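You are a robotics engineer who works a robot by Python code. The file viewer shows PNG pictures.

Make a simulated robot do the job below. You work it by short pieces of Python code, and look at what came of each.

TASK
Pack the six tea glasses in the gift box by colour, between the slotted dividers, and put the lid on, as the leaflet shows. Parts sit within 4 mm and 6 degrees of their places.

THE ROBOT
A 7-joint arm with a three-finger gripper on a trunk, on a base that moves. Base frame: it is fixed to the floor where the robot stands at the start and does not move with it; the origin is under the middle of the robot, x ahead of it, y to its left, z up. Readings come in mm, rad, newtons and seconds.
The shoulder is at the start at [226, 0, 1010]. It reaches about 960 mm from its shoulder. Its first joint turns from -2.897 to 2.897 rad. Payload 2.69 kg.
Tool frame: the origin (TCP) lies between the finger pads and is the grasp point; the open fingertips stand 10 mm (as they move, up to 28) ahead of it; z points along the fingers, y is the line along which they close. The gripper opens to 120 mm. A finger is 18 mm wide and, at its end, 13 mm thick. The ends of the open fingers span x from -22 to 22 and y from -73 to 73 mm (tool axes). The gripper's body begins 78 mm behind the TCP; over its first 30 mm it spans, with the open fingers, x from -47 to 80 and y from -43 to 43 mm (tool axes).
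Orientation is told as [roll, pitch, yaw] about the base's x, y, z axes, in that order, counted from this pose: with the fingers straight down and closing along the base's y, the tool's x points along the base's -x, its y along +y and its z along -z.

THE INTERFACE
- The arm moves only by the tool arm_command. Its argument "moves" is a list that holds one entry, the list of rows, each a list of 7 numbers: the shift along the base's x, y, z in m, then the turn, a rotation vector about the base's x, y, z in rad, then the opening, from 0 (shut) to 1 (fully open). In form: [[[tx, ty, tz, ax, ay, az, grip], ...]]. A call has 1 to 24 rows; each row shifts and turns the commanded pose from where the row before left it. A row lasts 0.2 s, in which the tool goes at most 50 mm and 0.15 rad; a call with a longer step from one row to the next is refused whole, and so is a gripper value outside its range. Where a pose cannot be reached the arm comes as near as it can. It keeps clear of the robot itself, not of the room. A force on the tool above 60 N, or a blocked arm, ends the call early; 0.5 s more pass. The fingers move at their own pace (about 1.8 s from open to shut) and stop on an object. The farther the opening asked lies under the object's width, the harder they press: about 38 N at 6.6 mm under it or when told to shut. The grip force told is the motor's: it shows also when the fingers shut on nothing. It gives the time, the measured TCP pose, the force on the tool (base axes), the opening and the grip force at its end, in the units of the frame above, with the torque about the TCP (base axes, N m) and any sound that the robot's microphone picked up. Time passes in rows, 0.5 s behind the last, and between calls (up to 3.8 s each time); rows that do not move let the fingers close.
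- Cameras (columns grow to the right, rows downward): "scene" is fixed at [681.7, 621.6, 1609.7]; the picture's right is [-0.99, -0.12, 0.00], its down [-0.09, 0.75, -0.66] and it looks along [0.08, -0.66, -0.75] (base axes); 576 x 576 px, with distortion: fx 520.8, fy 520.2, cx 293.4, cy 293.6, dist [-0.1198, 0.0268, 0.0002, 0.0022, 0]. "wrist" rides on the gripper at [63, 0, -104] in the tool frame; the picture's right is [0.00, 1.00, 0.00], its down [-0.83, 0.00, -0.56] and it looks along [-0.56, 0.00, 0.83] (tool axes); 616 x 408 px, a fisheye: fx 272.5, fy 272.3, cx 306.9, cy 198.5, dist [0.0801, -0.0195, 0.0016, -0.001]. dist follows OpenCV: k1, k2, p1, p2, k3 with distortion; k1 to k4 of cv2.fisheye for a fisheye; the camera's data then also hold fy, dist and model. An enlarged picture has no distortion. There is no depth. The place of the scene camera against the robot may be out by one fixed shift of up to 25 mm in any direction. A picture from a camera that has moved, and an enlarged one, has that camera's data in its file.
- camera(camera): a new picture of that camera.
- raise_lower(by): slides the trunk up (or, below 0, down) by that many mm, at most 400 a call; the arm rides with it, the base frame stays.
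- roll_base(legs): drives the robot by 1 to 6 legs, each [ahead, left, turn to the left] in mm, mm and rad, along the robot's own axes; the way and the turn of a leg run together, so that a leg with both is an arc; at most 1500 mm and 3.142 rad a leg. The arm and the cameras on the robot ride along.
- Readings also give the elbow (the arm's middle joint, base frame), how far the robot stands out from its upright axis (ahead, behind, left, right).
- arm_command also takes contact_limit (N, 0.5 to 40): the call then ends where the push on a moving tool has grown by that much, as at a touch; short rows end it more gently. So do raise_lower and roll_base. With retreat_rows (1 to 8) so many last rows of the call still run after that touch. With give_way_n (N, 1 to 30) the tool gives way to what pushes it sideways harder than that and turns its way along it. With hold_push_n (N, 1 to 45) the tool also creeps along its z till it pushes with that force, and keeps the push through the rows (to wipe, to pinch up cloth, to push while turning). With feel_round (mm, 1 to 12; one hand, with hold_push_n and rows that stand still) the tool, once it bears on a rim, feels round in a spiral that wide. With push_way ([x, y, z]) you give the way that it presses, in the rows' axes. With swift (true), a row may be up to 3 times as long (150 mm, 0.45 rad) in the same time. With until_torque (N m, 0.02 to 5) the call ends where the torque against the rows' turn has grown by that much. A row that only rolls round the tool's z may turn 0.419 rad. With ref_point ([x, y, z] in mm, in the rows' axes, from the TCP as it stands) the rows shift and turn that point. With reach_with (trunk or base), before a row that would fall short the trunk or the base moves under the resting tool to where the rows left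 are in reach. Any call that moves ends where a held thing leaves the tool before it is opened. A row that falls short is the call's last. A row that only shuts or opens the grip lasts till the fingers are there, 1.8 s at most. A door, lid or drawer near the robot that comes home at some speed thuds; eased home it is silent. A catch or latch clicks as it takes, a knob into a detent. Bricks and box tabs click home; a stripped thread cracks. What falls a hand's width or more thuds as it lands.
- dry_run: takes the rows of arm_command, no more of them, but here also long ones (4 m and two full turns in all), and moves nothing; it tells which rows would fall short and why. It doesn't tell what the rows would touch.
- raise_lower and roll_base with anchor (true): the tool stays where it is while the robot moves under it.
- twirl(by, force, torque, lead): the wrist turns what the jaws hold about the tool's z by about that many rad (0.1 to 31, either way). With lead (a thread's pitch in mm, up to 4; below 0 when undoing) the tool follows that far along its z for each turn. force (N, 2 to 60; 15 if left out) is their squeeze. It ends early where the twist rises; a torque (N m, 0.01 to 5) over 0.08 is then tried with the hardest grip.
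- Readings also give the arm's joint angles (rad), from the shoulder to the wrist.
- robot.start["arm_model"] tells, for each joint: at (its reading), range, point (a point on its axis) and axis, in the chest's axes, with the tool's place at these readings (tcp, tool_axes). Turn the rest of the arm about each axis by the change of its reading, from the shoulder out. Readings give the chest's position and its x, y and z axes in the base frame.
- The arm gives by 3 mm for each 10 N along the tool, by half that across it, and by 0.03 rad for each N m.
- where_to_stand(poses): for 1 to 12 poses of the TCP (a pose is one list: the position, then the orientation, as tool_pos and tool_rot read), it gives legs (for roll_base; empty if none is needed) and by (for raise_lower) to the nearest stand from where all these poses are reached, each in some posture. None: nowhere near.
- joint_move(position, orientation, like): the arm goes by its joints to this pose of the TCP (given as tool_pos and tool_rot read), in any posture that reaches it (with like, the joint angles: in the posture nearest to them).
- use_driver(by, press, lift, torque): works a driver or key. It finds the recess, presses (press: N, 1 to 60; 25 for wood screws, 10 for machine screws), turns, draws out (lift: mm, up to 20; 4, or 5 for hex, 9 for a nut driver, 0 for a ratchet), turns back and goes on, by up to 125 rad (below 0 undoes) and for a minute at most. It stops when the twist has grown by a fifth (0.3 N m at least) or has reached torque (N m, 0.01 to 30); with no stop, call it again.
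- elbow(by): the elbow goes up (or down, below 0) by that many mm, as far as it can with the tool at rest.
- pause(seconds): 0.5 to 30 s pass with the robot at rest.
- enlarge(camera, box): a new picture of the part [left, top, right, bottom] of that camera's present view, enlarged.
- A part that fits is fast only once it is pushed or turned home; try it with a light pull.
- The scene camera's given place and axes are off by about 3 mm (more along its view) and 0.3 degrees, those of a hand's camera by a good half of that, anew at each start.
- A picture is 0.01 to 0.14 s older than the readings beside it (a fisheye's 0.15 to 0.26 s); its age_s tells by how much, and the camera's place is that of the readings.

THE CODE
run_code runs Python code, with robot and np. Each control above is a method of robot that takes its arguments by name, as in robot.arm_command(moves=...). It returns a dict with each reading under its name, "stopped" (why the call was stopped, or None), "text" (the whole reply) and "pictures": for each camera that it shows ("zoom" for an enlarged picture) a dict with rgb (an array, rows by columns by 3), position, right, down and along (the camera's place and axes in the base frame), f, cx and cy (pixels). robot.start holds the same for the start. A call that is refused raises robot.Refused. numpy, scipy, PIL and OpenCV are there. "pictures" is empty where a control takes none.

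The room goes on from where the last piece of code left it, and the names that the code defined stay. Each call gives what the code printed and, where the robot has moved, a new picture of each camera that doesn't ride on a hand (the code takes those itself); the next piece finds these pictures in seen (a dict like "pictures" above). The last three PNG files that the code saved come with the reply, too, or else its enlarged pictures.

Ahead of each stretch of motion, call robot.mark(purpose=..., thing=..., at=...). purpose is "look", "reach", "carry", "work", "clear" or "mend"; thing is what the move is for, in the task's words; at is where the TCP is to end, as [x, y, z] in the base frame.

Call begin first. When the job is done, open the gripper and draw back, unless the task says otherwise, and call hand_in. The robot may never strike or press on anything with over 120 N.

Request:
begin()

```text
The code runs in /workdir/runs/start0.
time: 0.0
tool_pos: [461.8, 186.5, 1101.7]
tool_rot: [-0.001, 0.0, -0.001]
ft_force: [0.3, 0.0, -0.5]
torque: [0.04, -0.02, -0.02]
grip_width: 119.9
finger_force: 0.1
joint angles: [0.504, 1.984, -0.831, 2.016, -0.822, 1.965, -1.312]
elbow: [518.5, -133.3, 1178.3]
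trunk travel left (down, up): [-587.0, 26.0]
robot x, y, heading: [-1.0, 3.2, 0.002]
stands out: [592.0, 306.0, 306.0, 306.0]
chest position: [125.9, -0.7, 1010.2]
chest axes: [[1.0, 0.0, 0.0], [0.0, 1.0, 0.0], [0.0, 0.0, 1.0]]
at 0 s; pictures: scene
```

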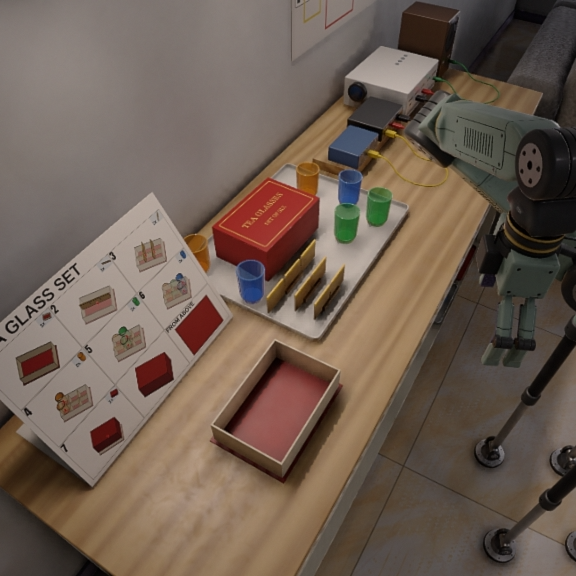

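```python
from PIL import Image
import json
print({k:v for k,v in robot.start.items() if k not in('pictures','text')})
def sv(p,name):
    Image.fromarray(p['rgb']).save(name)
r=robot.enlarge(camera='scene',box=[0,180,250,490]); z=r['pictures']['zoom']; print(r['text']); print({k:v for k,v in z.items() if k!='rgb'}, z['rgb'].shape)
sv(z,'a.png')
r=robot.enlarge(camera='scene',box=[170,130,420,380]); sv(r['pictures']['zoom'],'b.png')
r=robot.camera(camera='wrist'); w=r['pictures']['wrist']; print({k:v for k,v in w.items() if k!='rgb'}); sv(w,'c.png')
```

```text
{'stopped': None, 'time': 0.0, 'tool_pos': [461.8, 186.5, 1101.7], 'tool_rot': [-0.001, 0.0, -0.001], 'ft_force': [0.3, 0.0, -0.5], 'torque': [0.04, -0.02, -0.02], 'grip_width': 119.9, 'finger_force': 0.1, 'joint angles': [0.504, 1.984, -0.831, 2.016, -0.822, 1.965, -1.312], 'elbow': [518.5, -133.3, 1178.3], 'trunk travel left (down, up)': [-587.0, 26.0], 'robot x, y, heading': [-1.0, 3.2, 0.002], 'stands out': [592.0, 306.0, 306.0, 306.0], 'chest position': [125.9, -0.7, 1010.2], 'chest axes': [[1.0, 0.0, 0.0], [0.0, 1.0, 0.0], [0.0, 0.0, 1.0]], 'arm_model': {'at': [0.5051, 1.98531, -0.83113, 2.01533, -0.8217, 1.96437, -1.31231], 'range': [[-2.86234, 2.86234], [-1.15192, 2.16421], [-2.56563, 2.56563], [0.03491, 2.56563], [-2.86234, 2.86234], [-2.00713, 2.00713], [-3.00197, 3.00197]], 'point': [[100.0, 0.0, 100.0], [100.0, 0.0, 0.0], [186.5, -47.8, 43.5], [392.6, -132.0, 166.7], [392.7, -31.5, 233.1], [334.9, 187.1, 327.1], [334.9, 187.1, 257.1]], 'axis': [[0.0, 0.0, -1.0], [-0.4838, -0.8752, 0.0], [0.8011, -0.4429, 0.4027], [-0.5864, -0.446, 0.6762], [-0.2363, 0.8927, 0.3838], [-0.9667, -0.2558, -0.0001], [0.0, 0.0003, -1.0]], 'slides': [False, False, False, False, False, False, False], 'tcp': [334.9, 187.1, 91.7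], 'tool_axes': [[-1.0, -0.0003, 0.0], [-0.0003, 1.0, 0.0003], [0.0, 0.0003, -1.0]]}}
1.76 times; it has an f, cx and cy of its own
{'position': array([ 681.7,  621.6, 1609.7]), 'right': array([-0.9929, -0.119 ,  0.    ]), 'down': array([-0.0894,  0.7456, -0.6604]), 'along': array([ 0.0786, -0.6557, -0.7509]), 'f': 914.8, 'cx': 565.3, 'cy': 209.6, 'age_s': 0.069} (576, 576, 3)
{'position': array([ 397.3,  186. , 1207.3]), 'right': array([-6.5e-03,  1.0e+00, -1.0e-04]), 'down': array([0.8318, 0.0054, 0.5551]), 'along': array([ 0.5551,  0.0035, -0.8318]), 'f': 272.5, 'cx': 306.9, 'cy': 198.5, 'fy': 272.3, 'dist': array([ 0.0801, -0.0195,  0.0016, -0.001 ]), 'model': 'fisheye', 'age_s': 0.193}
at 0 s; pictures: a.png, b.png, c.png
```

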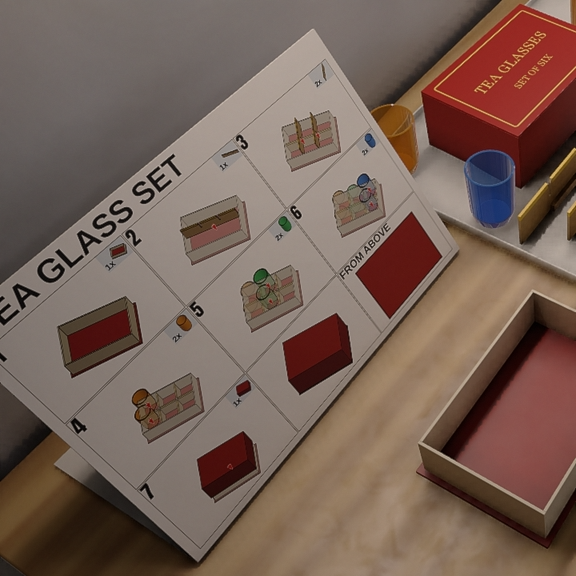

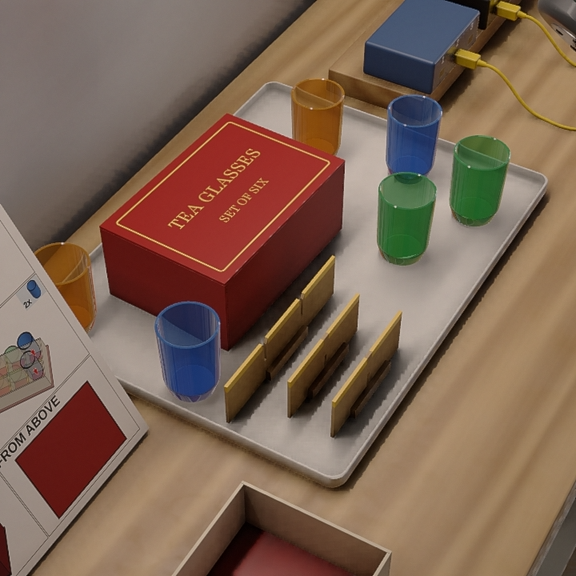

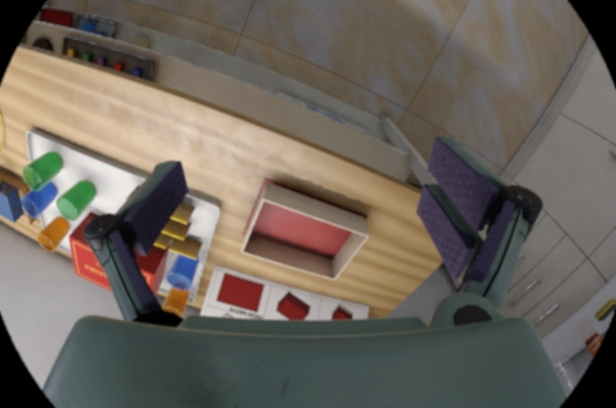

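```python
def zoom(box,name=None,cam='scene'):
    r=robot.enlarge(camera=cam,box=list(box)); z=r['pictures']['zoom']
    if name: sv(z,name)
    return z
zoom([0,300,110,410],'a.png'); zoom([70,260,170,360],'b.png'); zoom([110,210,210,310],'c.png')
```

```text
at 0 s; pictures: a.png, b.png, c.png
```

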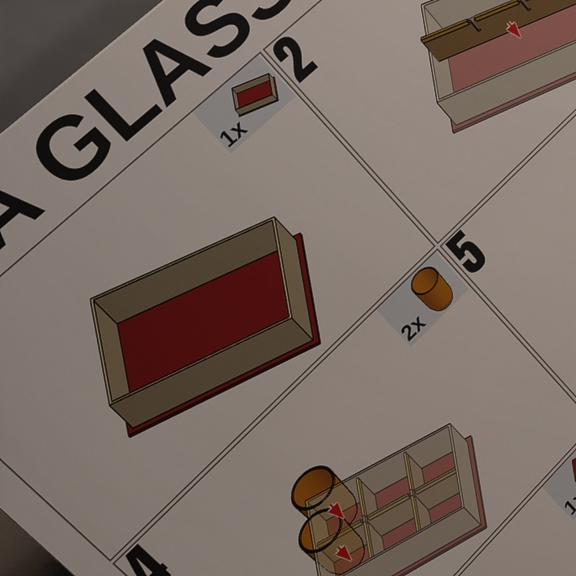

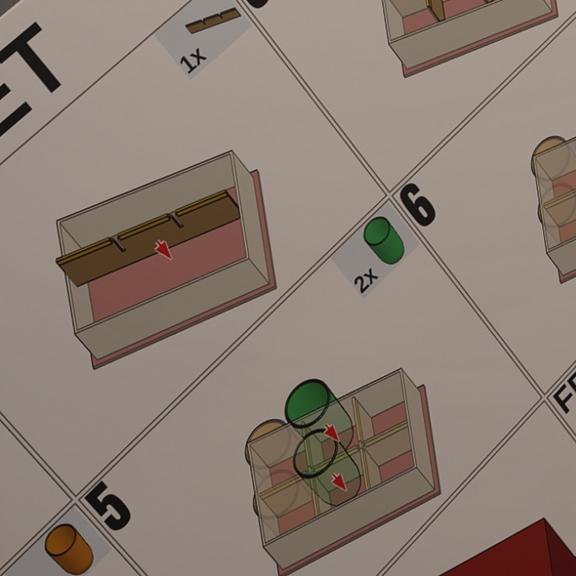

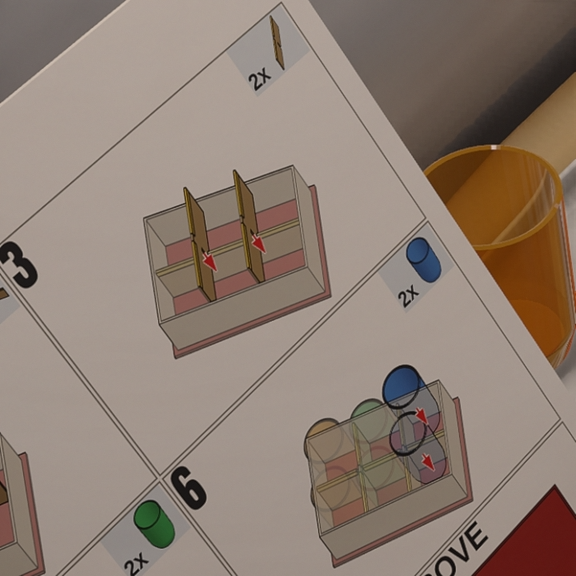

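```python
zoom([40,360,136,456],'a.png'); zoom([130,290,236,396],'b.png'); zoom([255,230,351,326],'c.png')
```

```text
at 0 s; pictures: a.png, b.png, c.png
```

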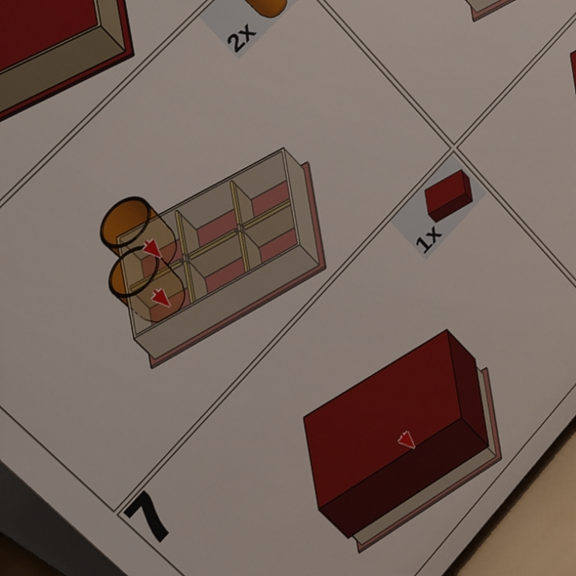

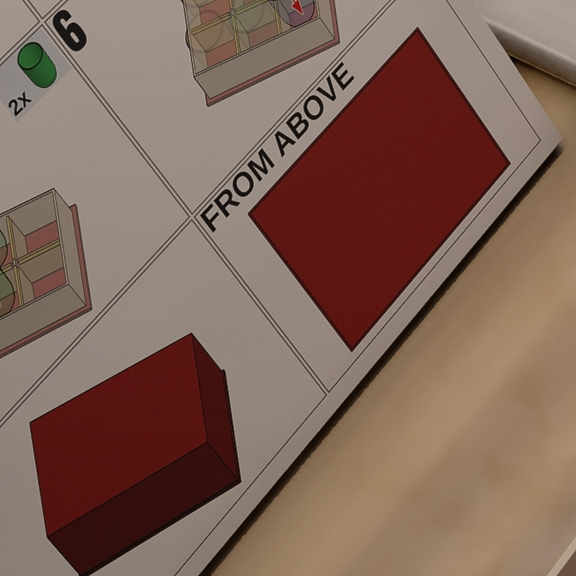

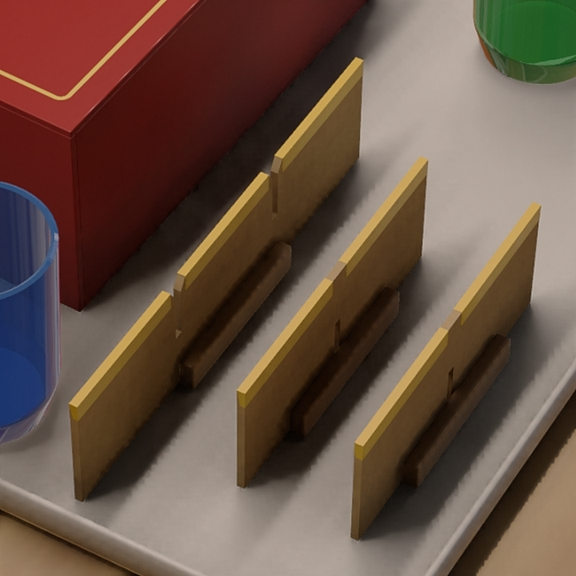

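```python
S={}
S['box']=zoom([200,330,355,485],'a.png')
W0={}
W0['box']=zoom([235,160,375,300],'b.png','wrist')
W0['tray']=zoom([10,110,240,340],'c.png','wrist')
for z in (S['box'],W0['box'],W0['tray']): print({k:v for k,v in z.items() if k!='rgb'}, z['rgb'].shape)
```

```text
{'position': array([ 681.7,  621.6, 1609.7]), 'right': array([-0.9929, -0.119 ,  0.    ]), 'down': array([-0.0894,  0.7456, -0.6604]), 'along': array([ 0.0786, -0.6557, -0.7509]), 'f': 1884.1, 'cx': 347.7, 'cy': -132.0, 'age_s': 0.069} (576, 576, 3)
{'position': array([ 397.3,  186. , 1207.3]), 'right': array([-6.5e-03,  1.0e+00, -1.0e-04]), 'down': array([0.8318, 0.0054, 0.5551]), 'along': array([ 0.5551,  0.0035, -0.8318]), 'f': 1135.8, 'cx': 316.4, 'cy': 166.3, 'age_s': 0.193} (616, 616, 3)
{'position': array([ 397.3,  186. , 1207.3]), 'right': array([-6.5e-03,  1.0e+00, -1.0e-04]), 'down': array([0.8318, 0.0054, 0.5551]), 'along': array([ 0.5551,  0.0035, -0.8318]), 'f': 231.4, 'cx': 496.1, 'cy': 119.6, 'age_s': 0.193} (616, 616, 3)
at 0 s; pictures: a.png, b.png, c.png
```

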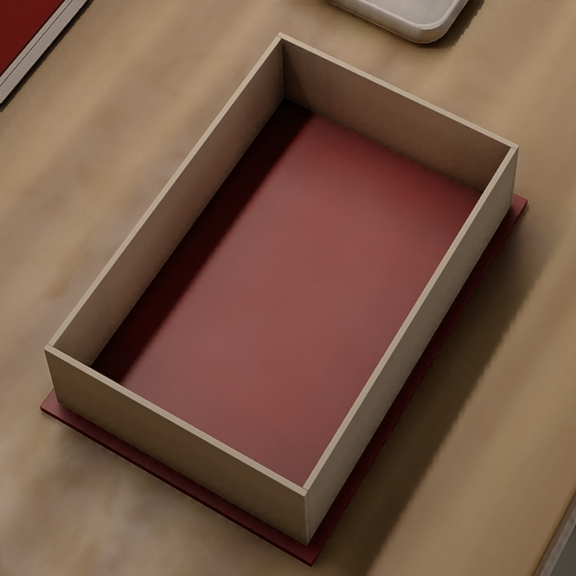

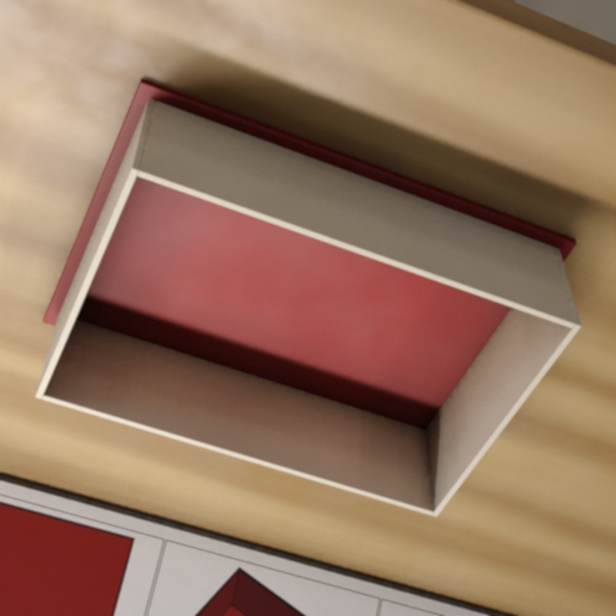

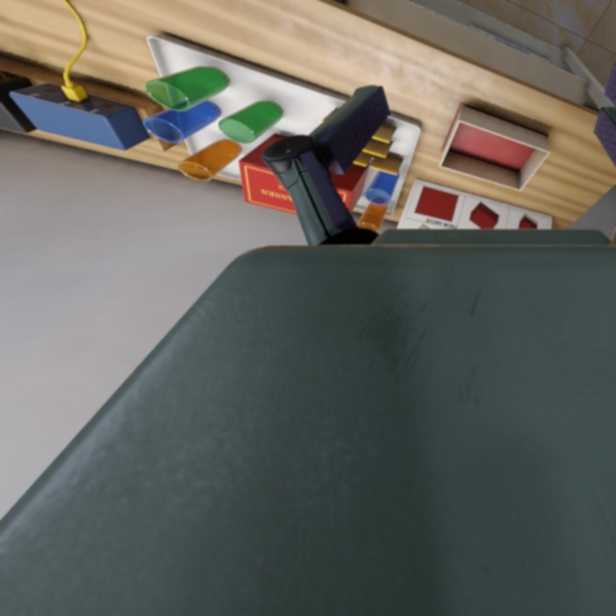

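```python
import cv2
from scipy.optimize import least_squares
from scipy.spatial.transform import Rotation as Rot
np.set_printoptions(precision=2,suppress=True,linewidth=150)
def Rcam(p): return np.array([p['right'],p['down'],p['along']],float)
def ray(p,u,v):
    fx=p['f'];fy=p.get('fy',fx)
    K=np.array([[fx,0,p['cx']],[0,fy,p['cy']],[0,0,1.]])
    if 'dist' in p and p['dist'] is not None:
        pt=np.array([[[u,v]]],float)
        if p.get('model')=='fisheye': x,y=cv2.fisheye.undistortPoints(pt,K,np.array(p['dist'],float))[0,0]
        else: x,y=cv2.undistortPoints(pt,K,np.array(p['dist'],float))[0,0]
    else: x,y=(u-p['cx'])/fx,(v-p['cy'])/fy
    d=Rcam(p).T@np.array([x,y,1.]); return np.array(p['position'],float),d/np.linalg.norm(d)
def proj(p,X,off=np.zeros(3)):
    X=np.atleast_2d(np.array(X,float)); c=(X-np.array(p['position'])-off)@Rcam(p).T
    fx=p['f'];fy=p.get('fy',fx)
    K=np.array([[fx,0,p['cx']],[0,fy,p['cy']],[0,0,1.]])
    if 'dist' in p and p['dist'] is not None:
        if p.get('model')=='fisheye': return cv2.fisheye.projectPoints(c[None],np.zeros(3),np.zeros(3),K,np.array(p['dist'],float))[0][0]
        return cv2.projectPoints(c,np.zeros(3),np.zeros(3),K,np.array(p['dist'],float))[0][:,0]
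    return np.c_[c[:,0]/c[:,2]*fx+p['cx'],c[:,1]/c[:,2]*fy+p['cy']]
def tri(rays):
    A=np.zeros((3,3));b=np.zeros(3)
    for o,d in rays:
        M=np.eye(3)-np.outer(d,d);A+=M;b+=M@o
    X=np.linalg.solve(A,b)
    return X,[np.linalg.norm(np.cross(X-o,d)) for o,d in rays]
def onz(p,u,v,z,off=np.zeros(3)):
    o,d=ray(p,u,v);o=o+off;return o+d*(z-o[2])/d[2]
sc=[(280,33),(518,147),(306,494),(45,348)]
wc=[(37,397),(133,169),(581,326),(437,516)]
P=[]
for s,w_ in zip(sc,wc):
    X,e=tri([ray(S['box'],*s),ray(W0['box'],*w_)]);P.append(X);print(X,e)
P=np.array(P)
for i in range(4): d=P[(i+1)%4]-P[i];print(np.linalg.norm(d),np.degrees(np.arctan2(d[1],d[0])))
for s,w_ in [((527,201),(143,81)),((311,562),(575,243))]:
    print(tri([ray(S['box'],*s),ray(W0['box'],*w_)]))
```

```text
[784.01  56.04 826.01] [np.float64(2.07594219924473), np.float64(2.0759421992447136)]
[657.54 110.35 824.07] [np.float64(3.339036457628213), np.float64(3.3390364576283793)]
[735.27 301.05 832.49] [np.float64(4.893511233092833), np.float64(4.8935112330929496)]
[861.87 246.95 831.58] [np.float64(3.5750395309962206), np.float64(3.5750395309960403)]
137.64954642094415 156.75952651846052
206.10617971878494 67.82394728439678
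137.6785513222452 -23.139086012228628
206.25212288346805 -112.1882912366908
(array([648.63, 107.3 , 768.79]), [np.float64(4.511725095817116), np.float64(4.511725095817164)])
(array([732.63, 308.42, 776.58]), [np.float64(5.236186295507312), np.float64(5.236186295507349)])
at 0 s; pictures: none, as the robot has not moved
```

```python
S['lid']=zoom([205,170,330,295],'a.png')
S['gl']=zoom([290,150,400,260],'b.png')
S['gl2']=zoom([175,215,275,315],'c.png')
S['div']=zoom([255,230,351,326])
```

```text
at 0 s; pictures: a.png, b.png, c.png
```

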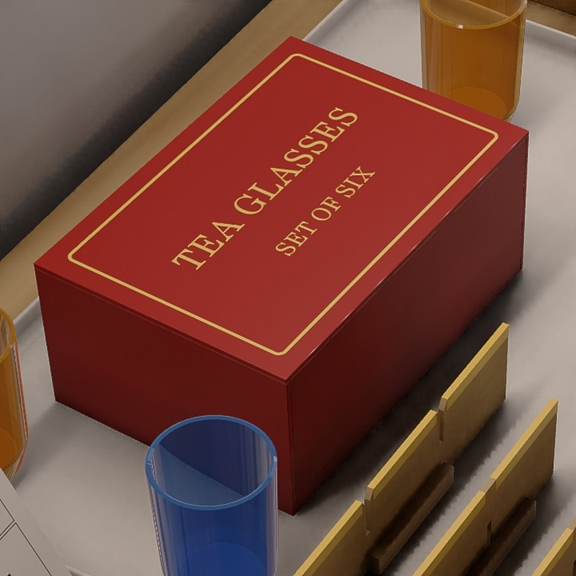

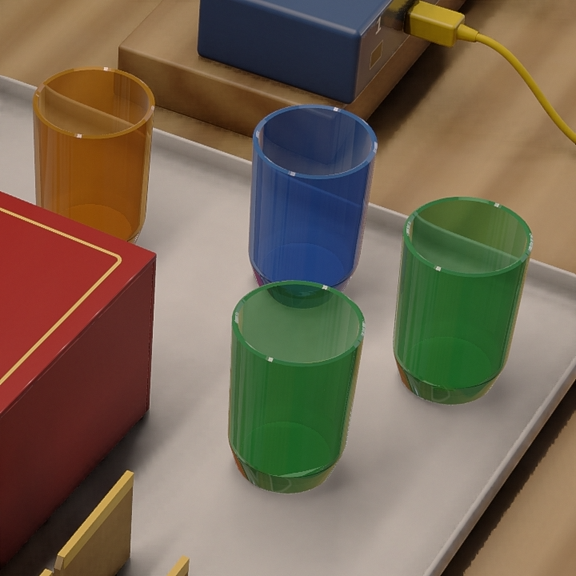

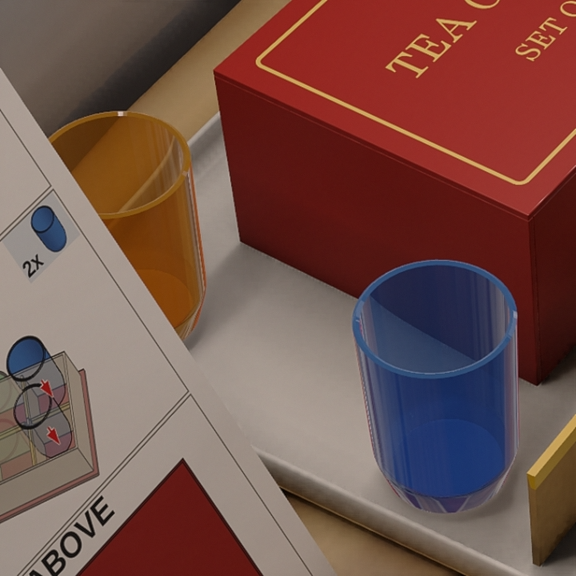

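```python
zt=772
for uv in [(55,400),(293,514),(522,267)]: print(onz(S['lid'],*uv,zt))
for z in (850,855,860,865):
    L=np.array([onz(S['lid'],*uv,z) for uv in [(34,264),(287,380),(529,131),(291,36)]]);print(z,L.tolist(),[round(np.linalg.norm(L[i]-L[i-1]),1) for i in range(4)])
print('div')
for a,b in [((80,499),(74,406)),((242,486),(242,393)),((357,538),(360,445))]:
    A=onz(S['div'],*a,zt);o,d=ray(S['div'],*b);t=((A-o)[:2]@d[:2])/(d[:2]@d[:2]);print(A,o+t*d)
for a,b in [((74,406),(359,59)),((242,393),(423,159)),((360,445),(536,205))]:
    A=onz(S['div'],*a,815);B=onz(S['div'],*b,815);print(A,B,np.linalg.norm(A-B),np.degrees(np.arctan2(*(A-B)[[1,0]])))
for z in (800,828,850):
    L=np.array([onz(W0['box'],*uv,z) for uv in wc]);print(z,L.mean(0),[round(np.linalg.norm(L[i]-L[i-1]),1) for i in range(4)])
    L=np.array([onz(S['box'],*uv,z) for uv in sc]);print(z,L.mean(0),[round(np.linalg.norm(L[i]-L[i-1]),1) for i in range(4)])
S['grip']=zoom([460,240,576,376],'a.png')
```

```text
[ 958.79 -201.33  772.  ]
[ 828.34 -138.54  772.  ]
[ 734.63 -329.14  772.  ]
850 [[963.1891245041677, -214.81028487156266, 850.0], [830.0403667658836, -150.18985188772535, 850.0], [735.2476561680245, -344.7129463054081, 850.0], [867.9081707111643, -409.8178587593301, 850.0]] [np.float64(217.0), np.float64(148.0), np.float64(216.4), np.float64(147.8)]
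855 [[961.3364910665991, -209.3054126531108, 855.0], [829.0640579152459, -145.11028197928965, 855.0], [734.8952298407372, -338.3531138300533, 855.0], [866.6826331916753, -403.0295353503574, 855.0]] [np.float64(215.6), np.float64(147.0), np.float64(215.0), np.float64(146.8)]
860 [[959.4838576290306, -203.80054043465907, 860.0], [828.0877490646083, -140.03071207085395, 860.0], [734.5428035134499, -331.9932813546985, 860.0], [865.4570956721863, -396.24121194138434, 860.0]] [np.float64(214.2), np.float64(146.1), np.float64(213.5), np.float64(145.8)]
865 [[957.631224191462, -198.29566821620733, 865.0], [827.1114402139706, -134.95114216241825, 865.0], [734.1903771861628, -325.63344887934363, 865.0], [864.2315581526973, -389.4528885324115, 865.0]] [np.float64(212.8), np.float64(145.1), np.float64(212.1), np.float64(144.9)]
div
[814.7  -49.94 772.  ] [814.92 -49.89 821.26]
[759.63 -62.41 772.  ] [759.77 -62.39 821.18]
[717.78 -44.19 772.  ] [718.3  -44.16 821.4 ]
[815.97 -55.23 815.  ] [ 736.28 -237.53  815.  ] 198.95917507714034 66.3883941559143
[760.38 -67.76 815.  ] [ 708.37 -187.39  815.  ] 130.45065690679596 66.50255301950618
[718.59 -49.56 815.  ] [ 666.42 -168.88  815.  ] 130.22494729071605 66.38176886346156
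800 [783.95 181.65 800.  ] [np.float64(223.6), np.float64(149.6), np.float64(223.9), np.float64(149.5)]
800 [764.74 159.35 800.  ] [np.float64(210.5), np.float64(141.5), np.float64(209.2), np.float64(141.8)]
828 [757.37 181.95 828.  ] [np.float64(208.2), np.float64(139.3), np.float64(208.5), np.float64(139.3)]
828 [761.87 175.33 828.  ] [np.float64(203.2), np.float64(136.6), np.float64(201.9), np.float64(136.9)]
850 [736.49 182.18 850.  ] [np.float64(196.1), np.float64(131.2), np.float64(196.4), np.float64(131.2)]
850 [759.61 187.89 850.  ] [np.float64(197.5), np.float64(132.8), np.float64(196.3), np.float64(133.0)]
at 0 s; pictures: a.png
```

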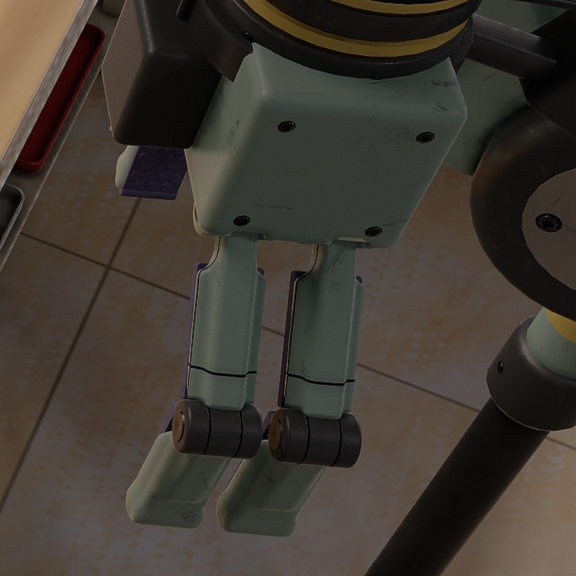

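```python
from PIL import ImageDraw
def draw(p,pts=None,lines=None,name='a.png',off=np.zeros(3),scale=1,col=(0,255,255)):
    im=Image.fromarray(p['rgb']).resize((p['rgb'].shape[1]*scale,p['rgb'].shape[0]*scale),Image.BICUBIC);d=ImageDraw.Draw(im)
    if pts is not None:
        for u,v in (proj(p,pts,off)+.5)*scale-.5: d.ellipse([u-2,v-2,u+2,v+2],outline=col)
    for L in (lines or []):
        q=(proj(p,L,off)+.5)*scale-.5; d.line([tuple(x) for x in q],fill=col)
    im.save(name)
T=np.array(robot.start['tool_pos'])
pts=[T+[sx,y,-10] for sx in(-22,-4,4,22) for y in (60,73)]+[T+[sx,y,-10] for sx in(-9,9) for y in (-60,-73)]
draw(S['grip'],pts,name='a.png',scale=2)
print(proj(S['grip'],pts))
S['full']=robot.camera(camera='scene')['pictures']['scene']
th=np.radians(67);U=np.array([np.cos(th),np.sin(th),0]);V=np.array([np.sin(th),-np.cos(th),0]);Z=np.array([0,0,1.])
def uv(X): X=np.array(X);return np.array([X@U,X@V,X[2]])
for n,px,z in [('front edge',(297,575),770),('front edge',(490,205),770),('back edge',(200,230),770),('back edge',(335,103),770),('back corner',(0,428),770),('left end',(85,575),770),
  ('tray near +u',(318,341),780),('tray near -u',(411,205),780),('tray far -u',(287,163),780),('leaflet bl',(92,486),770),('leaflet br',(233,318),770),('router board',(312,160),785),('router board2',(358,177),785)]:
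    X=onz(S['full'],*px,z);print(n,X,uv(X))
for n,p,px in [('amber2',S['gl'],(94,102)),('blue2',S['gl'],(315,141)),('green2',S['gl'],(468,236)),('green1',S['gl'],(298,322)),('blue1',S['gl2'],(436,319)),('amber1',S['gl2'],(115,165))]:
    X=onz(p,*px,849);print(n,X,uv(X))
Image.fromarray(w['rgb']).resize((1232,816),Image.BICUBIC).save('b.png')
```

```text
[[330.28 517.05]
 [338.66 555.06]
 [266.46 510.85]
 [273.93 548.68]
 [238.19 508.1 ]
 [245.26 545.85]
 [174.79 501.93]
 [180.96 539.51]
 [221.79 206.74]
 [215.87 177.71]
 [165.49 201.87]
 [160.27 172.96]]
front edge [698.26 442.81 770.  ] [680.44 469.73 770.  ]
front edge [ 302.27 -475.    770.  ] [-319.14  463.84  770.  ]
back edge [1018.95 -288.75  770.  ] [ 132.33 1050.77  770.  ]
back edge [ 734.24 -947.23  770.  ] [-585.04 1045.98  770.  ]
back corner [1262.39  276.13  770.  ] [ 747.43 1054.14  770.  ]
left end [1015.83  489.13  770.  ] [847.16 743.96 770.  ]
tray near +u [705.76  14.7  780.  ] [289.3  643.91 780.  ]
tray near -u [ 509.86 -433.88  780.  ] [-200.17  638.86  780.  ]
tray far -u [ 843.23 -576.28  780.  ] [-201.   1001.37  780.  ]
leaflet bl [1052.39  352.49  770.  ] [735.67 831.   770.  ]
leaflet br [885.58 -30.03 770.  ] [318.38 826.91 770.  ]
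router board [ 775.77 -591.47  785.  ] [-241.33  945.21  785.  ]
router board2 [ 647.24 -528.13  785.  ] [-233.25  802.15  785.  ]
amber2 [ 775.03 -458.01  849.  ] [-118.77  892.38  849.  ]
blue2 [ 668.17 -439.42  849.  ] [-143.41  786.75  849.  ]
green2 [ 595.7  -375.67  849.  ] [-113.04  695.13  849.  ]
green1 [ 669.41 -305.79  849.  ] [-19.92 735.68 849.  ]
blue1 [855.37 -95.21 849.  ] [246.58 824.58 849.  ]
amber1 [ 988.4  -159.71  849.  ] [239.19 972.23 849.  ]
at 0 s; pictures: a.png, b.png
```

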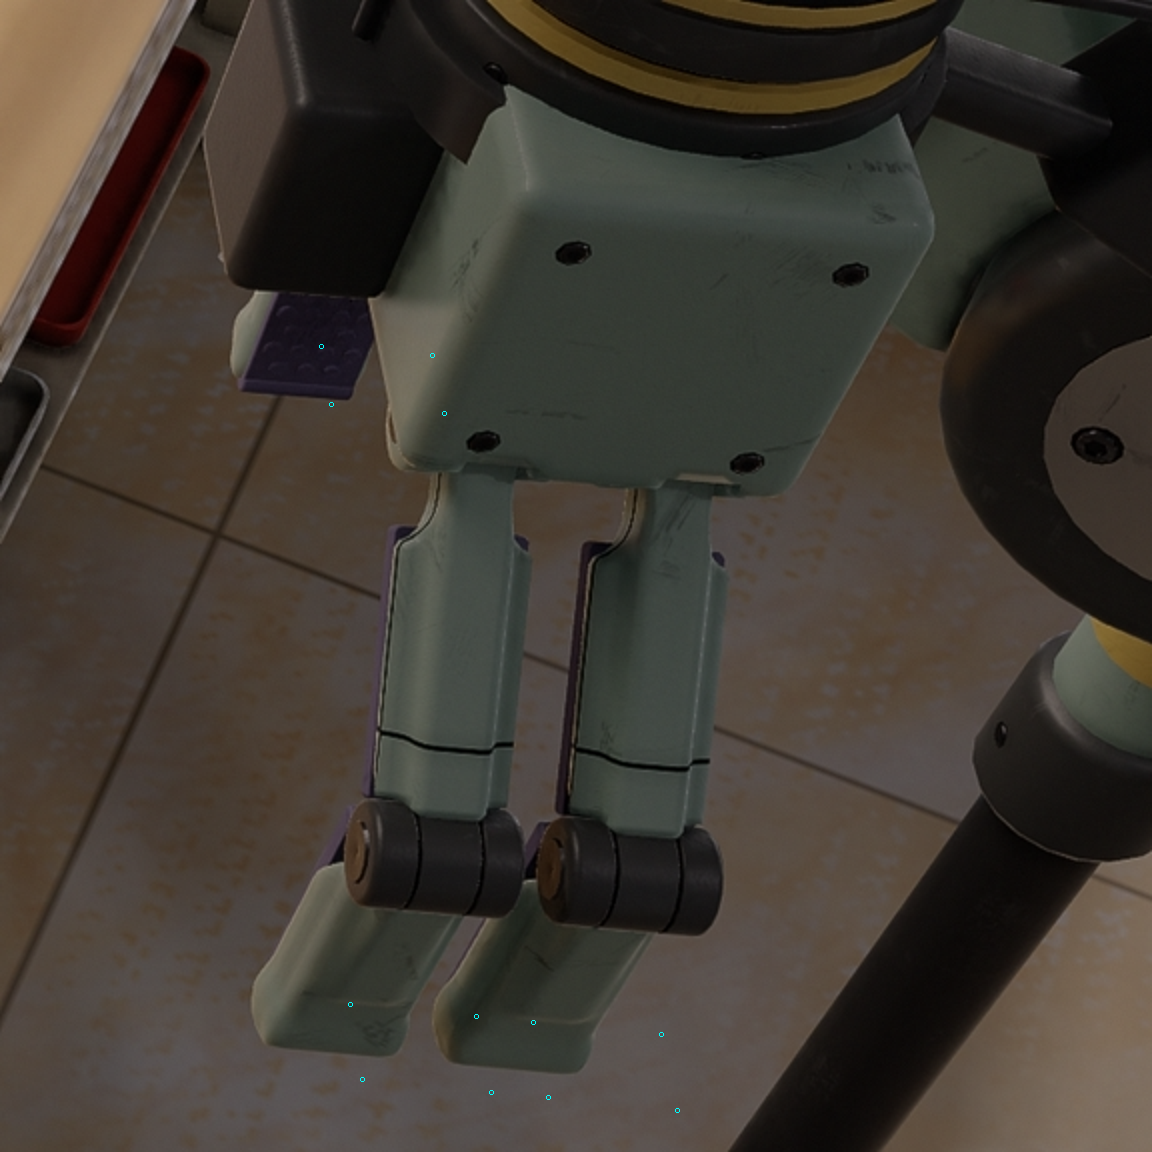

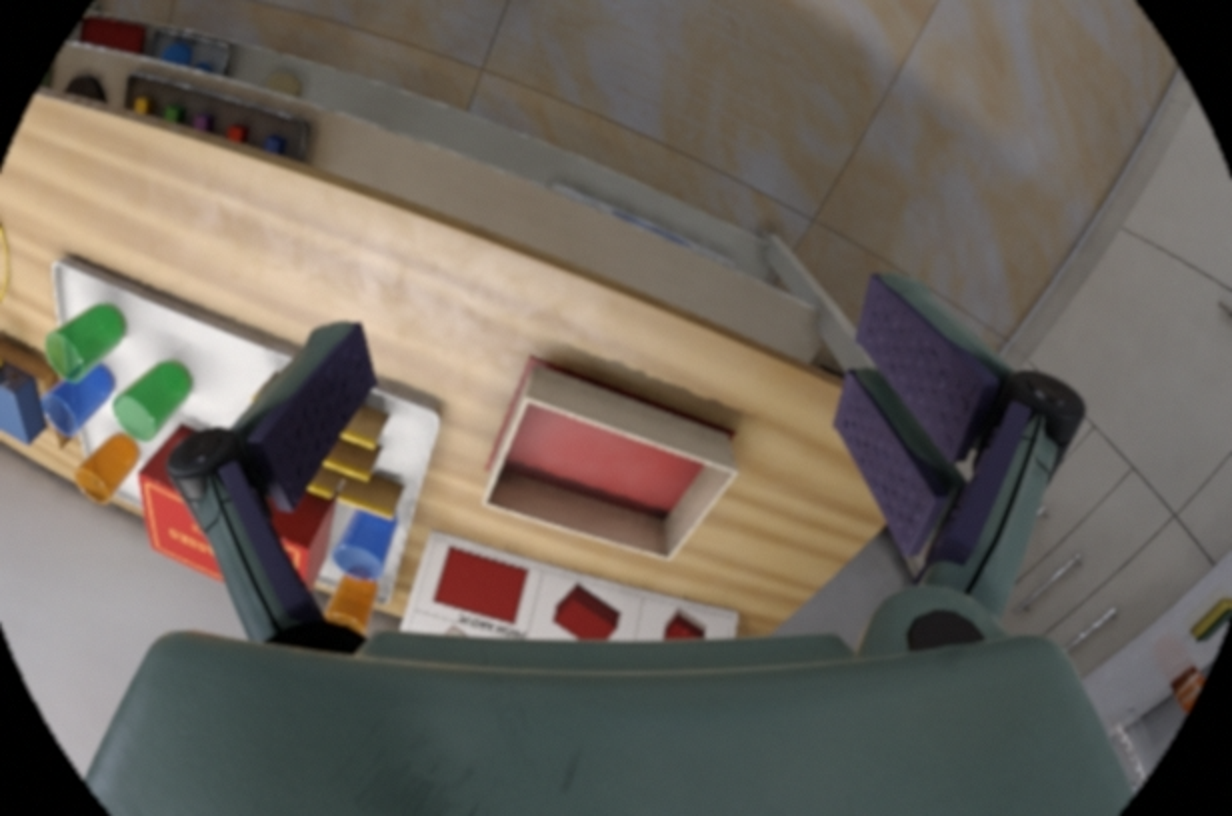

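```python
print(uv(onz(w,385,118,0)), uv(onz(w,418,187,770)), uv(onz(w,100,70,770)))
AM=robot.start['arm_model']
q0=np.array(AM['at']);PT=np.array(AM['point']);AX=np.array(AM['axis']);AX/=np.linalg.norm(AX,axis=1)[:,None];RG=np.array(AM['range'])
def fk(q):
    R=np.eye(3);t=np.zeros(3);pts=[]
    for i in range(7):
        pts.append(R@PT[i]+t)
        Ri=Rot.from_rotvec(AX[i]*(q[i]-q0[i])).as_matrix()
        t=R@(PT[i]-Ri@PT[i])+t;R=R@Ri
    return R@np.array(AM['tcp'])+t,R@np.array(AM['tool_axes']).T,np.array(pts)
R0=np.diag([-1.,1,-1])
def Rtool(rpy): return Rot.from_euler('xyz',rpy).as_matrix()@R0
def rpy(R): return Rot.from_matrix(R@R0).as_euler('xyz')
def Ryaw(deg): return Rtool([0,0,np.radians(deg)])
def XY(u,v,z): return u*U+v*V+z*Z
def Rlid(phi,a=67):
    a=np.radians(a);u=np.array([np.cos(a),np.sin(a),0]);v=np.array([np.sin(a),-np.cos(a),0]);p=np.radians(phi)
    z=v*np.cos(p)-Z*np.sin(p);return np.c_[u,np.cross(z,u),z]
poses=[(XY(170,785,830),Ryaw(-113)),(XY(460,630,830),Ryaw(-113)),(XY(460,630,830),Ryaw(-23)),(XY(245,985,857),Ryaw(-53)),(XY(245,985,950),Ryaw(-53)),(XY(-115,905,857),Ryaw(-113)),(XY(-115,905,950),Ryaw(-113)),(XY(530,600,857),Ryaw(-113)),(XY(90,830,825),Rlid(18)),(XY(460,535,835),Rlid(15)),(XY(460,535,920),Rlid(15))]
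r=robot.where_to_stand(poses=[list(map(float,np.r_[p,rpy(R)])) for p,R in poses]);print(r['text'])
print(uv(S['full']['position']))
```

```text
[799.57 479.12   0.  ] [631.19 449.73 770.  ] [ -0.19 455.61 770.  ]
legs: [[150.0, 0.0, 0.0]]
by: 0.0
[ 838.55  384.63 1609.7 ]
at 0 s; pictures: scene
```

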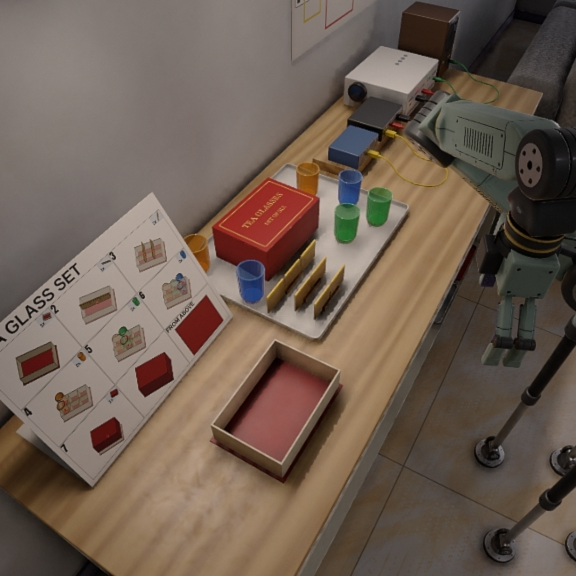

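```python
def show(r):
    print({k:r.get(k) for k in ('stopped','time','tool_pos','tool_rot','ft_force','torque','grip_width','finger_force','joint angles','elbow')})
    extra=[l for l in r['text'].split('\n') if l.split(':')[0] not in r]
    if extra: print(extra)
robot.mark(purpose='reach',thing='long slotted divider',at=[597,206,1102])
r=robot.roll_base(legs=[[135,20,0]]);print(r['text']);print(r['pictures'].keys())
w1=robot.camera(camera='wrist')['pictures']['wrist']
def up(p,name,s=2): Image.fromarray(p['rgb']).resize((p['rgb'].shape[1]*s,p['rgb'].shape[0]*s),Image.BICUBIC).save(name)
up(w1,'a.png')
def zat(full,X,half,name=None,cam='wrist',off=np.zeros(3)):
    c=proj(full,X,off).mean(0);H,Wd=full['rgb'].shape[:2]
    l=int(np.clip(round(c[0]-half),0,Wd-2*half));t=int(np.clip(round(c[1]-half),0,H-2*half))
    return zoom([l,t,l+2*half,t+2*half],name,cam)
W1={'box':zat(w1,P.mean(0)-[0,0,25],88,'b.png')}
```

```text
time: 1.6
tool_pos: [593.8, 206.8, 1101.7]
tool_rot: [-0.001, 0.0, -0.001]
ft_force: [-0.4, 0.3, 0.5]
torque: [-0.02, 0.04, -0.04]
grip_width: 119.9
finger_force: 0.0
joint angles: [0.504, 1.984, -0.831, 2.016, -0.822, 1.965, -1.312]
elbow: [651.6, -114.4, 1176.3]
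trunk travel left (down, up): [-587.0, 26.0]
robot x, y, heading: [129.0, 22.2, 0.004]
stands out: [593.0, 306.0, 306.0, 306.0]
chest position: [259.7, 19.4, 1010.8]
chest axes: [[1.0, 0.0, -0.0006], [0.0, 1.0, 0.0], [0.0006, 0.0, 1.0]]
dict_keys([])
at 2 s; pictures: scene, a.png, b.png
```

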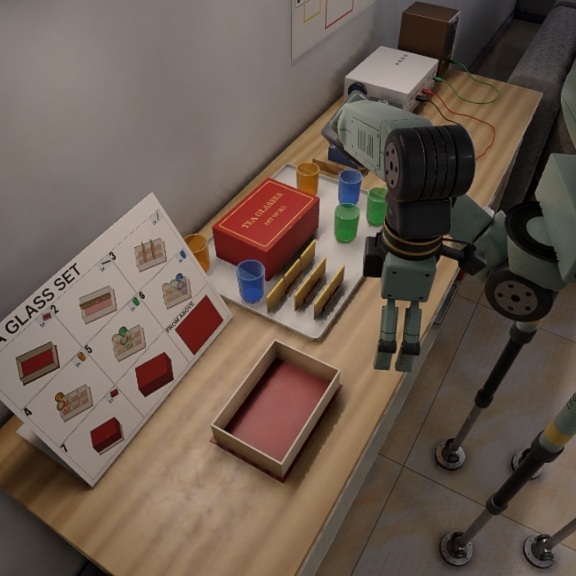

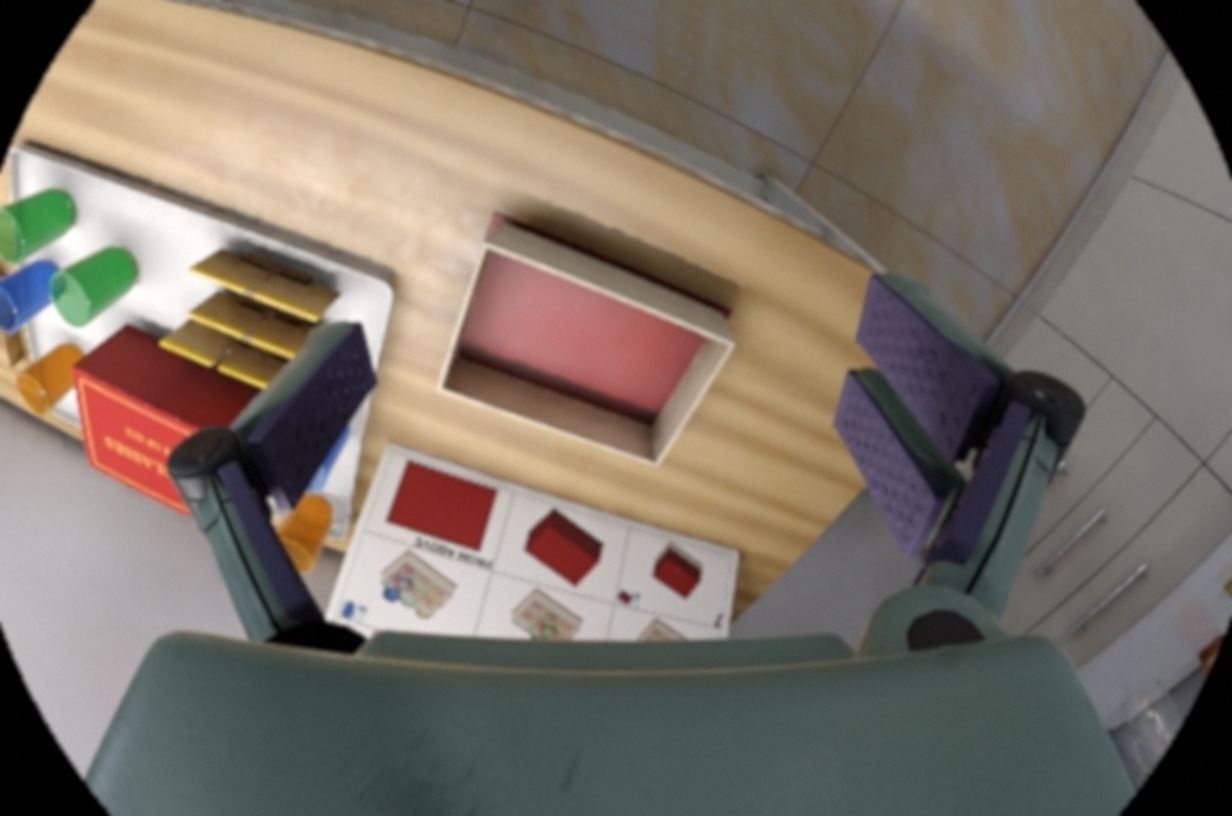

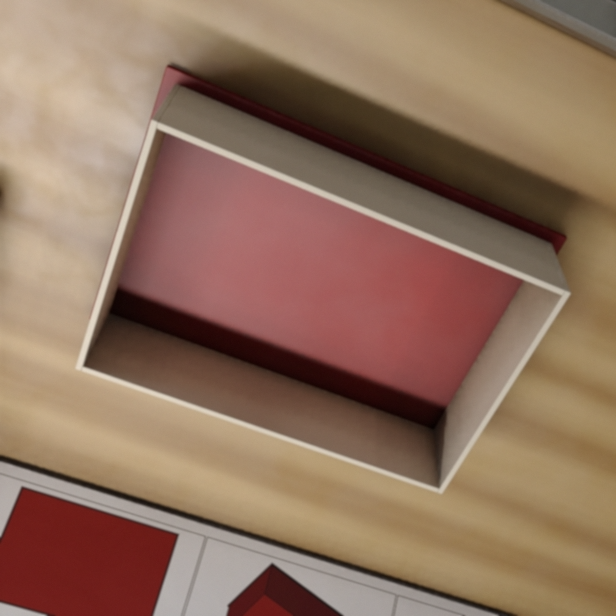

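```python
wc1=[(77,367),(152,120),(571,293),(442,492)]
def rect(cx,cy,z,a,L,Wd):
    u=np.array([np.cos(a),np.sin(a),0]);v=np.array([np.sin(a),-np.cos(a),0]);c=np.array([cx,cy,z])
    return np.array([c-u*L/2+v*Wd/2,c-u*L/2-v*Wd/2,c+u*L/2-v*Wd/2,c+u*L/2+v*Wd/2])
def adj(p,off,rv):
    q=dict(p);M=Rot.from_rotvec(rv).as_matrix()
    for k in('right','down','along'): q[k]=M@np.array(p[k])
    q['position']=np.array(p['position'])+off;return q
def res(x):
    C=rect(*x[:6]);s=adj(S['box'],x[6:9],x[9:12]);g=adj(S['grip'],x[6:9],x[9:12])
    return np.r_[(proj(W0['box'],C)-wc).ravel(),(proj(W1['box'],C)-wc1).ravel(),(proj(s,C)-sc).ravel(),x[9:12]/0.005,x[6:9]/15,(proj(g,[T+[0,-60,-10]])-[(147,197)]).ravel()/4]
f=least_squares(res,[760,178,828,1.18,206,138,0,0,0,0,0,0],x_scale=[1,1,1,.01,1,1,1,1,1,.001,.001,.001]);print(f.x,np.degrees(f.x[3]),np.degrees(f.x[9:]),f.fun)
SO=f.x[6:12].copy()
def sc_(p): return adj(p,SO[:3],SO[3:])
for n,px in dict(amber2=(308,180),blue2=(350,187),green2=(379,207),green1=(347,223),blue1=(251,282),amber1=(196,252)).items():
    S[n]=zoom([px[0]-48,px[1]-48,px[0]+48,px[1]+48])
S['grip1']=zoom([350,280,446,376],'a.png')
S['traycorner']=zoom([270,260,366,356],'b.png')
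W1['div']=zoom([70,90,210,230],'c.png','wrist')
```

```text
[751.24 181.86 834.42   1.16 204.28 136.7   -6.63  11.8    7.93  -0.     0.    -0.01] 66.56384854644767 [-0.22  0.14 -0.29] [ 0.2  -0.41  0.62  0.05 -1.44  0.26 -0.92 -0.   -0.19  1.25  0.12 -0.63  0.44 -1.23  1.35  0.88  0.38  0.25  0.11 -1.15 -1.09  0.61  0.68  0.09
 -0.77  0.5  -1.01 -0.44  0.79  0.53  0.14  0.36]
at 2 s; pictures: a.png, b.png, c.png
```

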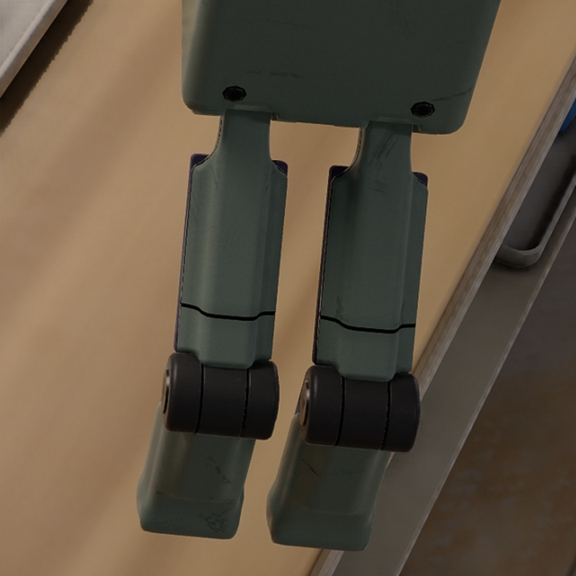

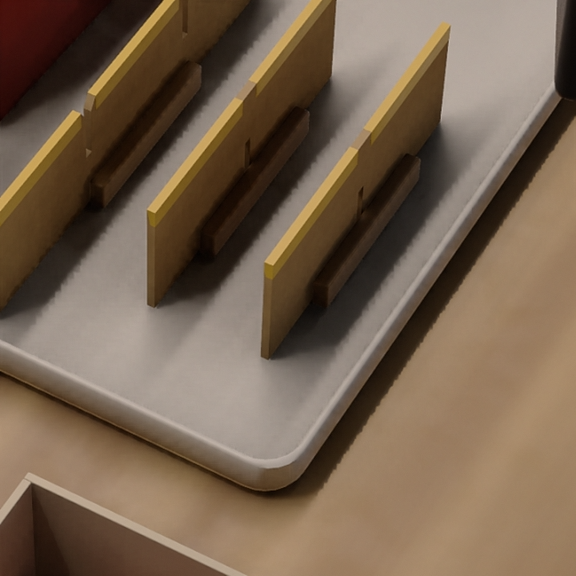

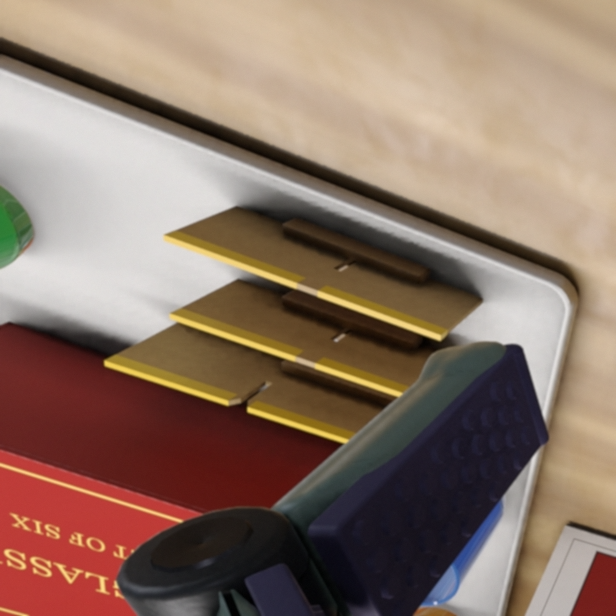

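```python
th=np.radians(66.4);U=np.array([np.cos(th),np.sin(th),0]);V=np.array([np.sin(th),-np.cos(th),0])
sd=sc_(S['div'])
for a,b in [((359,59),(105,364)),((423,159),(171,318)),((536,205),(165,238)),((360,445),(443,338)),((357,538),(482,299))]:
    X,e=tri([ray(sd,*a),ray(W1['div'],*b)]);print(X,uv(X),np.round(e,1))
for a,b in [((74,406),(359,59)),((242,393),(423,159)),((360,445),(536,205))]:
    A=onz(sd,*a,830);B=onz(sd,*b,830);print(uv(A),uv(B),uv((A+B)/2),np.linalg.norm(A-B),np.degrees(np.arctan2(*(A-B)[[1,0]])))
from scipy.spatial.transform import Slerp
from scipy.ndimage import gaussian_filter1d
CUR=dict(p=np.array(r['tool_pos']),R=Rtool(r['tool_rot']),g=1.0)
def plan(wps,step=42,rstep=0.135,blend=0,start=None):
    """wps: list of (pos,R or None,grip mm or None). Rounded corners, eased ends."""
    c=start or CUR
    ps=[c['p']];Rs=[c['R']];gs=[c['g']]
    for p,R,g in wps:
        ps.append(np.array(p,float));Rs.append(Rs[-1] if R is None else R);gs.append(gs[-1] if g is None else g/120)
    ps=np.array(ps);RR=Rot.from_matrix(np.array(Rs))
    d=[max(np.linalg.norm(ps[i+1]-ps[i])/step,(RR[i+1]*RR[i].inv()).magnitude()/rstep,1e-3) for i in range(len(wps))]
    t=np.r_[0,np.cumsum(d)];Tt=t[-1]
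    n=int(np.ceil(Tt+(1 if Tt>1.5 else 0)));wgt=np.ones(n)
    if Tt>1.5: wgt[0]=wgt[-1]=.5
    ts=np.clip(np.cumsum(wgt)/wgt.sum()*Tt,0,Tt)
    sl=Slerp(t,RR);out=[]
    for s in ts:
        b=min(blend,s,Tt-s);ss=np.clip(s+np.linspace(-b,b,9),0,Tt)
        p=np.array([np.interp(ss,t,ps[:,k]).mean() for k in range(3)])
        i=min(np.searchsorted(t,s-1e-9),len(gs)-1)
        out.append((p,sl(ss).mean().as_matrix(),gs[max(i,1)]))
    return out
def torows(path,start=None):
    c=start or CUR;p,R=c['p'],c['R'];rows=[]
    for p2,R2,g in path:
        rows.append([*map(float,(p2-p)/1000),*map(float,Rot.from_matrix(R2@R.T).as_rotvec()),float(np.clip(g,0,1))]);p,R=p2,R2
    return rows
LAST={}
def run(path,quiet=False,**kw):
    global LAST
    for i in range(0,len(path),24):
        part=path[i:i+24]
        r=robot.arm_command(moves=[torows(part)],**kw);LAST=r
        if r['stopped']:
            CUR.update(p=np.array(r['tool_pos']),R=Rtool(r['tool_rot']),g=part[-1][2]);show(r);return r
        CUR.update(p=part[-1][0],R=part[-1][1],g=part[-1][2])
    if not quiet:
        show(r);print('uv',uv(r['tool_pos']),'err',uv(np.array(r['tool_pos'])-CUR['p']),np.degrees(Rot.from_matrix(Rtool(r['tool_rot'])@CUR['R'].T).as_rotvec()))
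    return r
def dry(path,start=None):
    k=int(np.ceil(len(path)/24));pp=path[::-1][::k][::-1]
    print(robot.dry_run(moves=[torows(pp,start)])['text'])
path=plan([(XY(185,772,935),Ryaw(-113.6),22)]);print(len(path));dry(path)
```

```text
[ 723.03 -222.7   831.11] [ 85.39 751.72 831.11] [0.6 0.6]
[ 695.45 -171.25  832.72] [121.5  705.85 832.72] [0.5 0.5]
[ 653.91 -153.66  831.56] [120.98 660.73 831.56] [0.6 0.6]
[706.05 -33.53 833.44] [251.95 660.42 833.44] [0.5 0.5]
[705.54 -36.12 781.47] [249.36 660.99 781.47] [0.4 0.4]
[282.07 753.21 830.  ] [ 83.44 752.62 830.  ] [182.76 752.92 830.  ] 198.63583070941138 66.22835896326116
[248.63 707.47 830.  ] [118.39 707.31 830.  ] [183.51 707.39 830.  ] 130.24375858222675 66.32700315535983
[248.78 662.17 830.  ] [118.75 661.7  830.  ] [183.77 661.94 830.  ] 130.02350070249645 66.19170643471277
16
every row is in reach
at 2 s; pictures: scene
```

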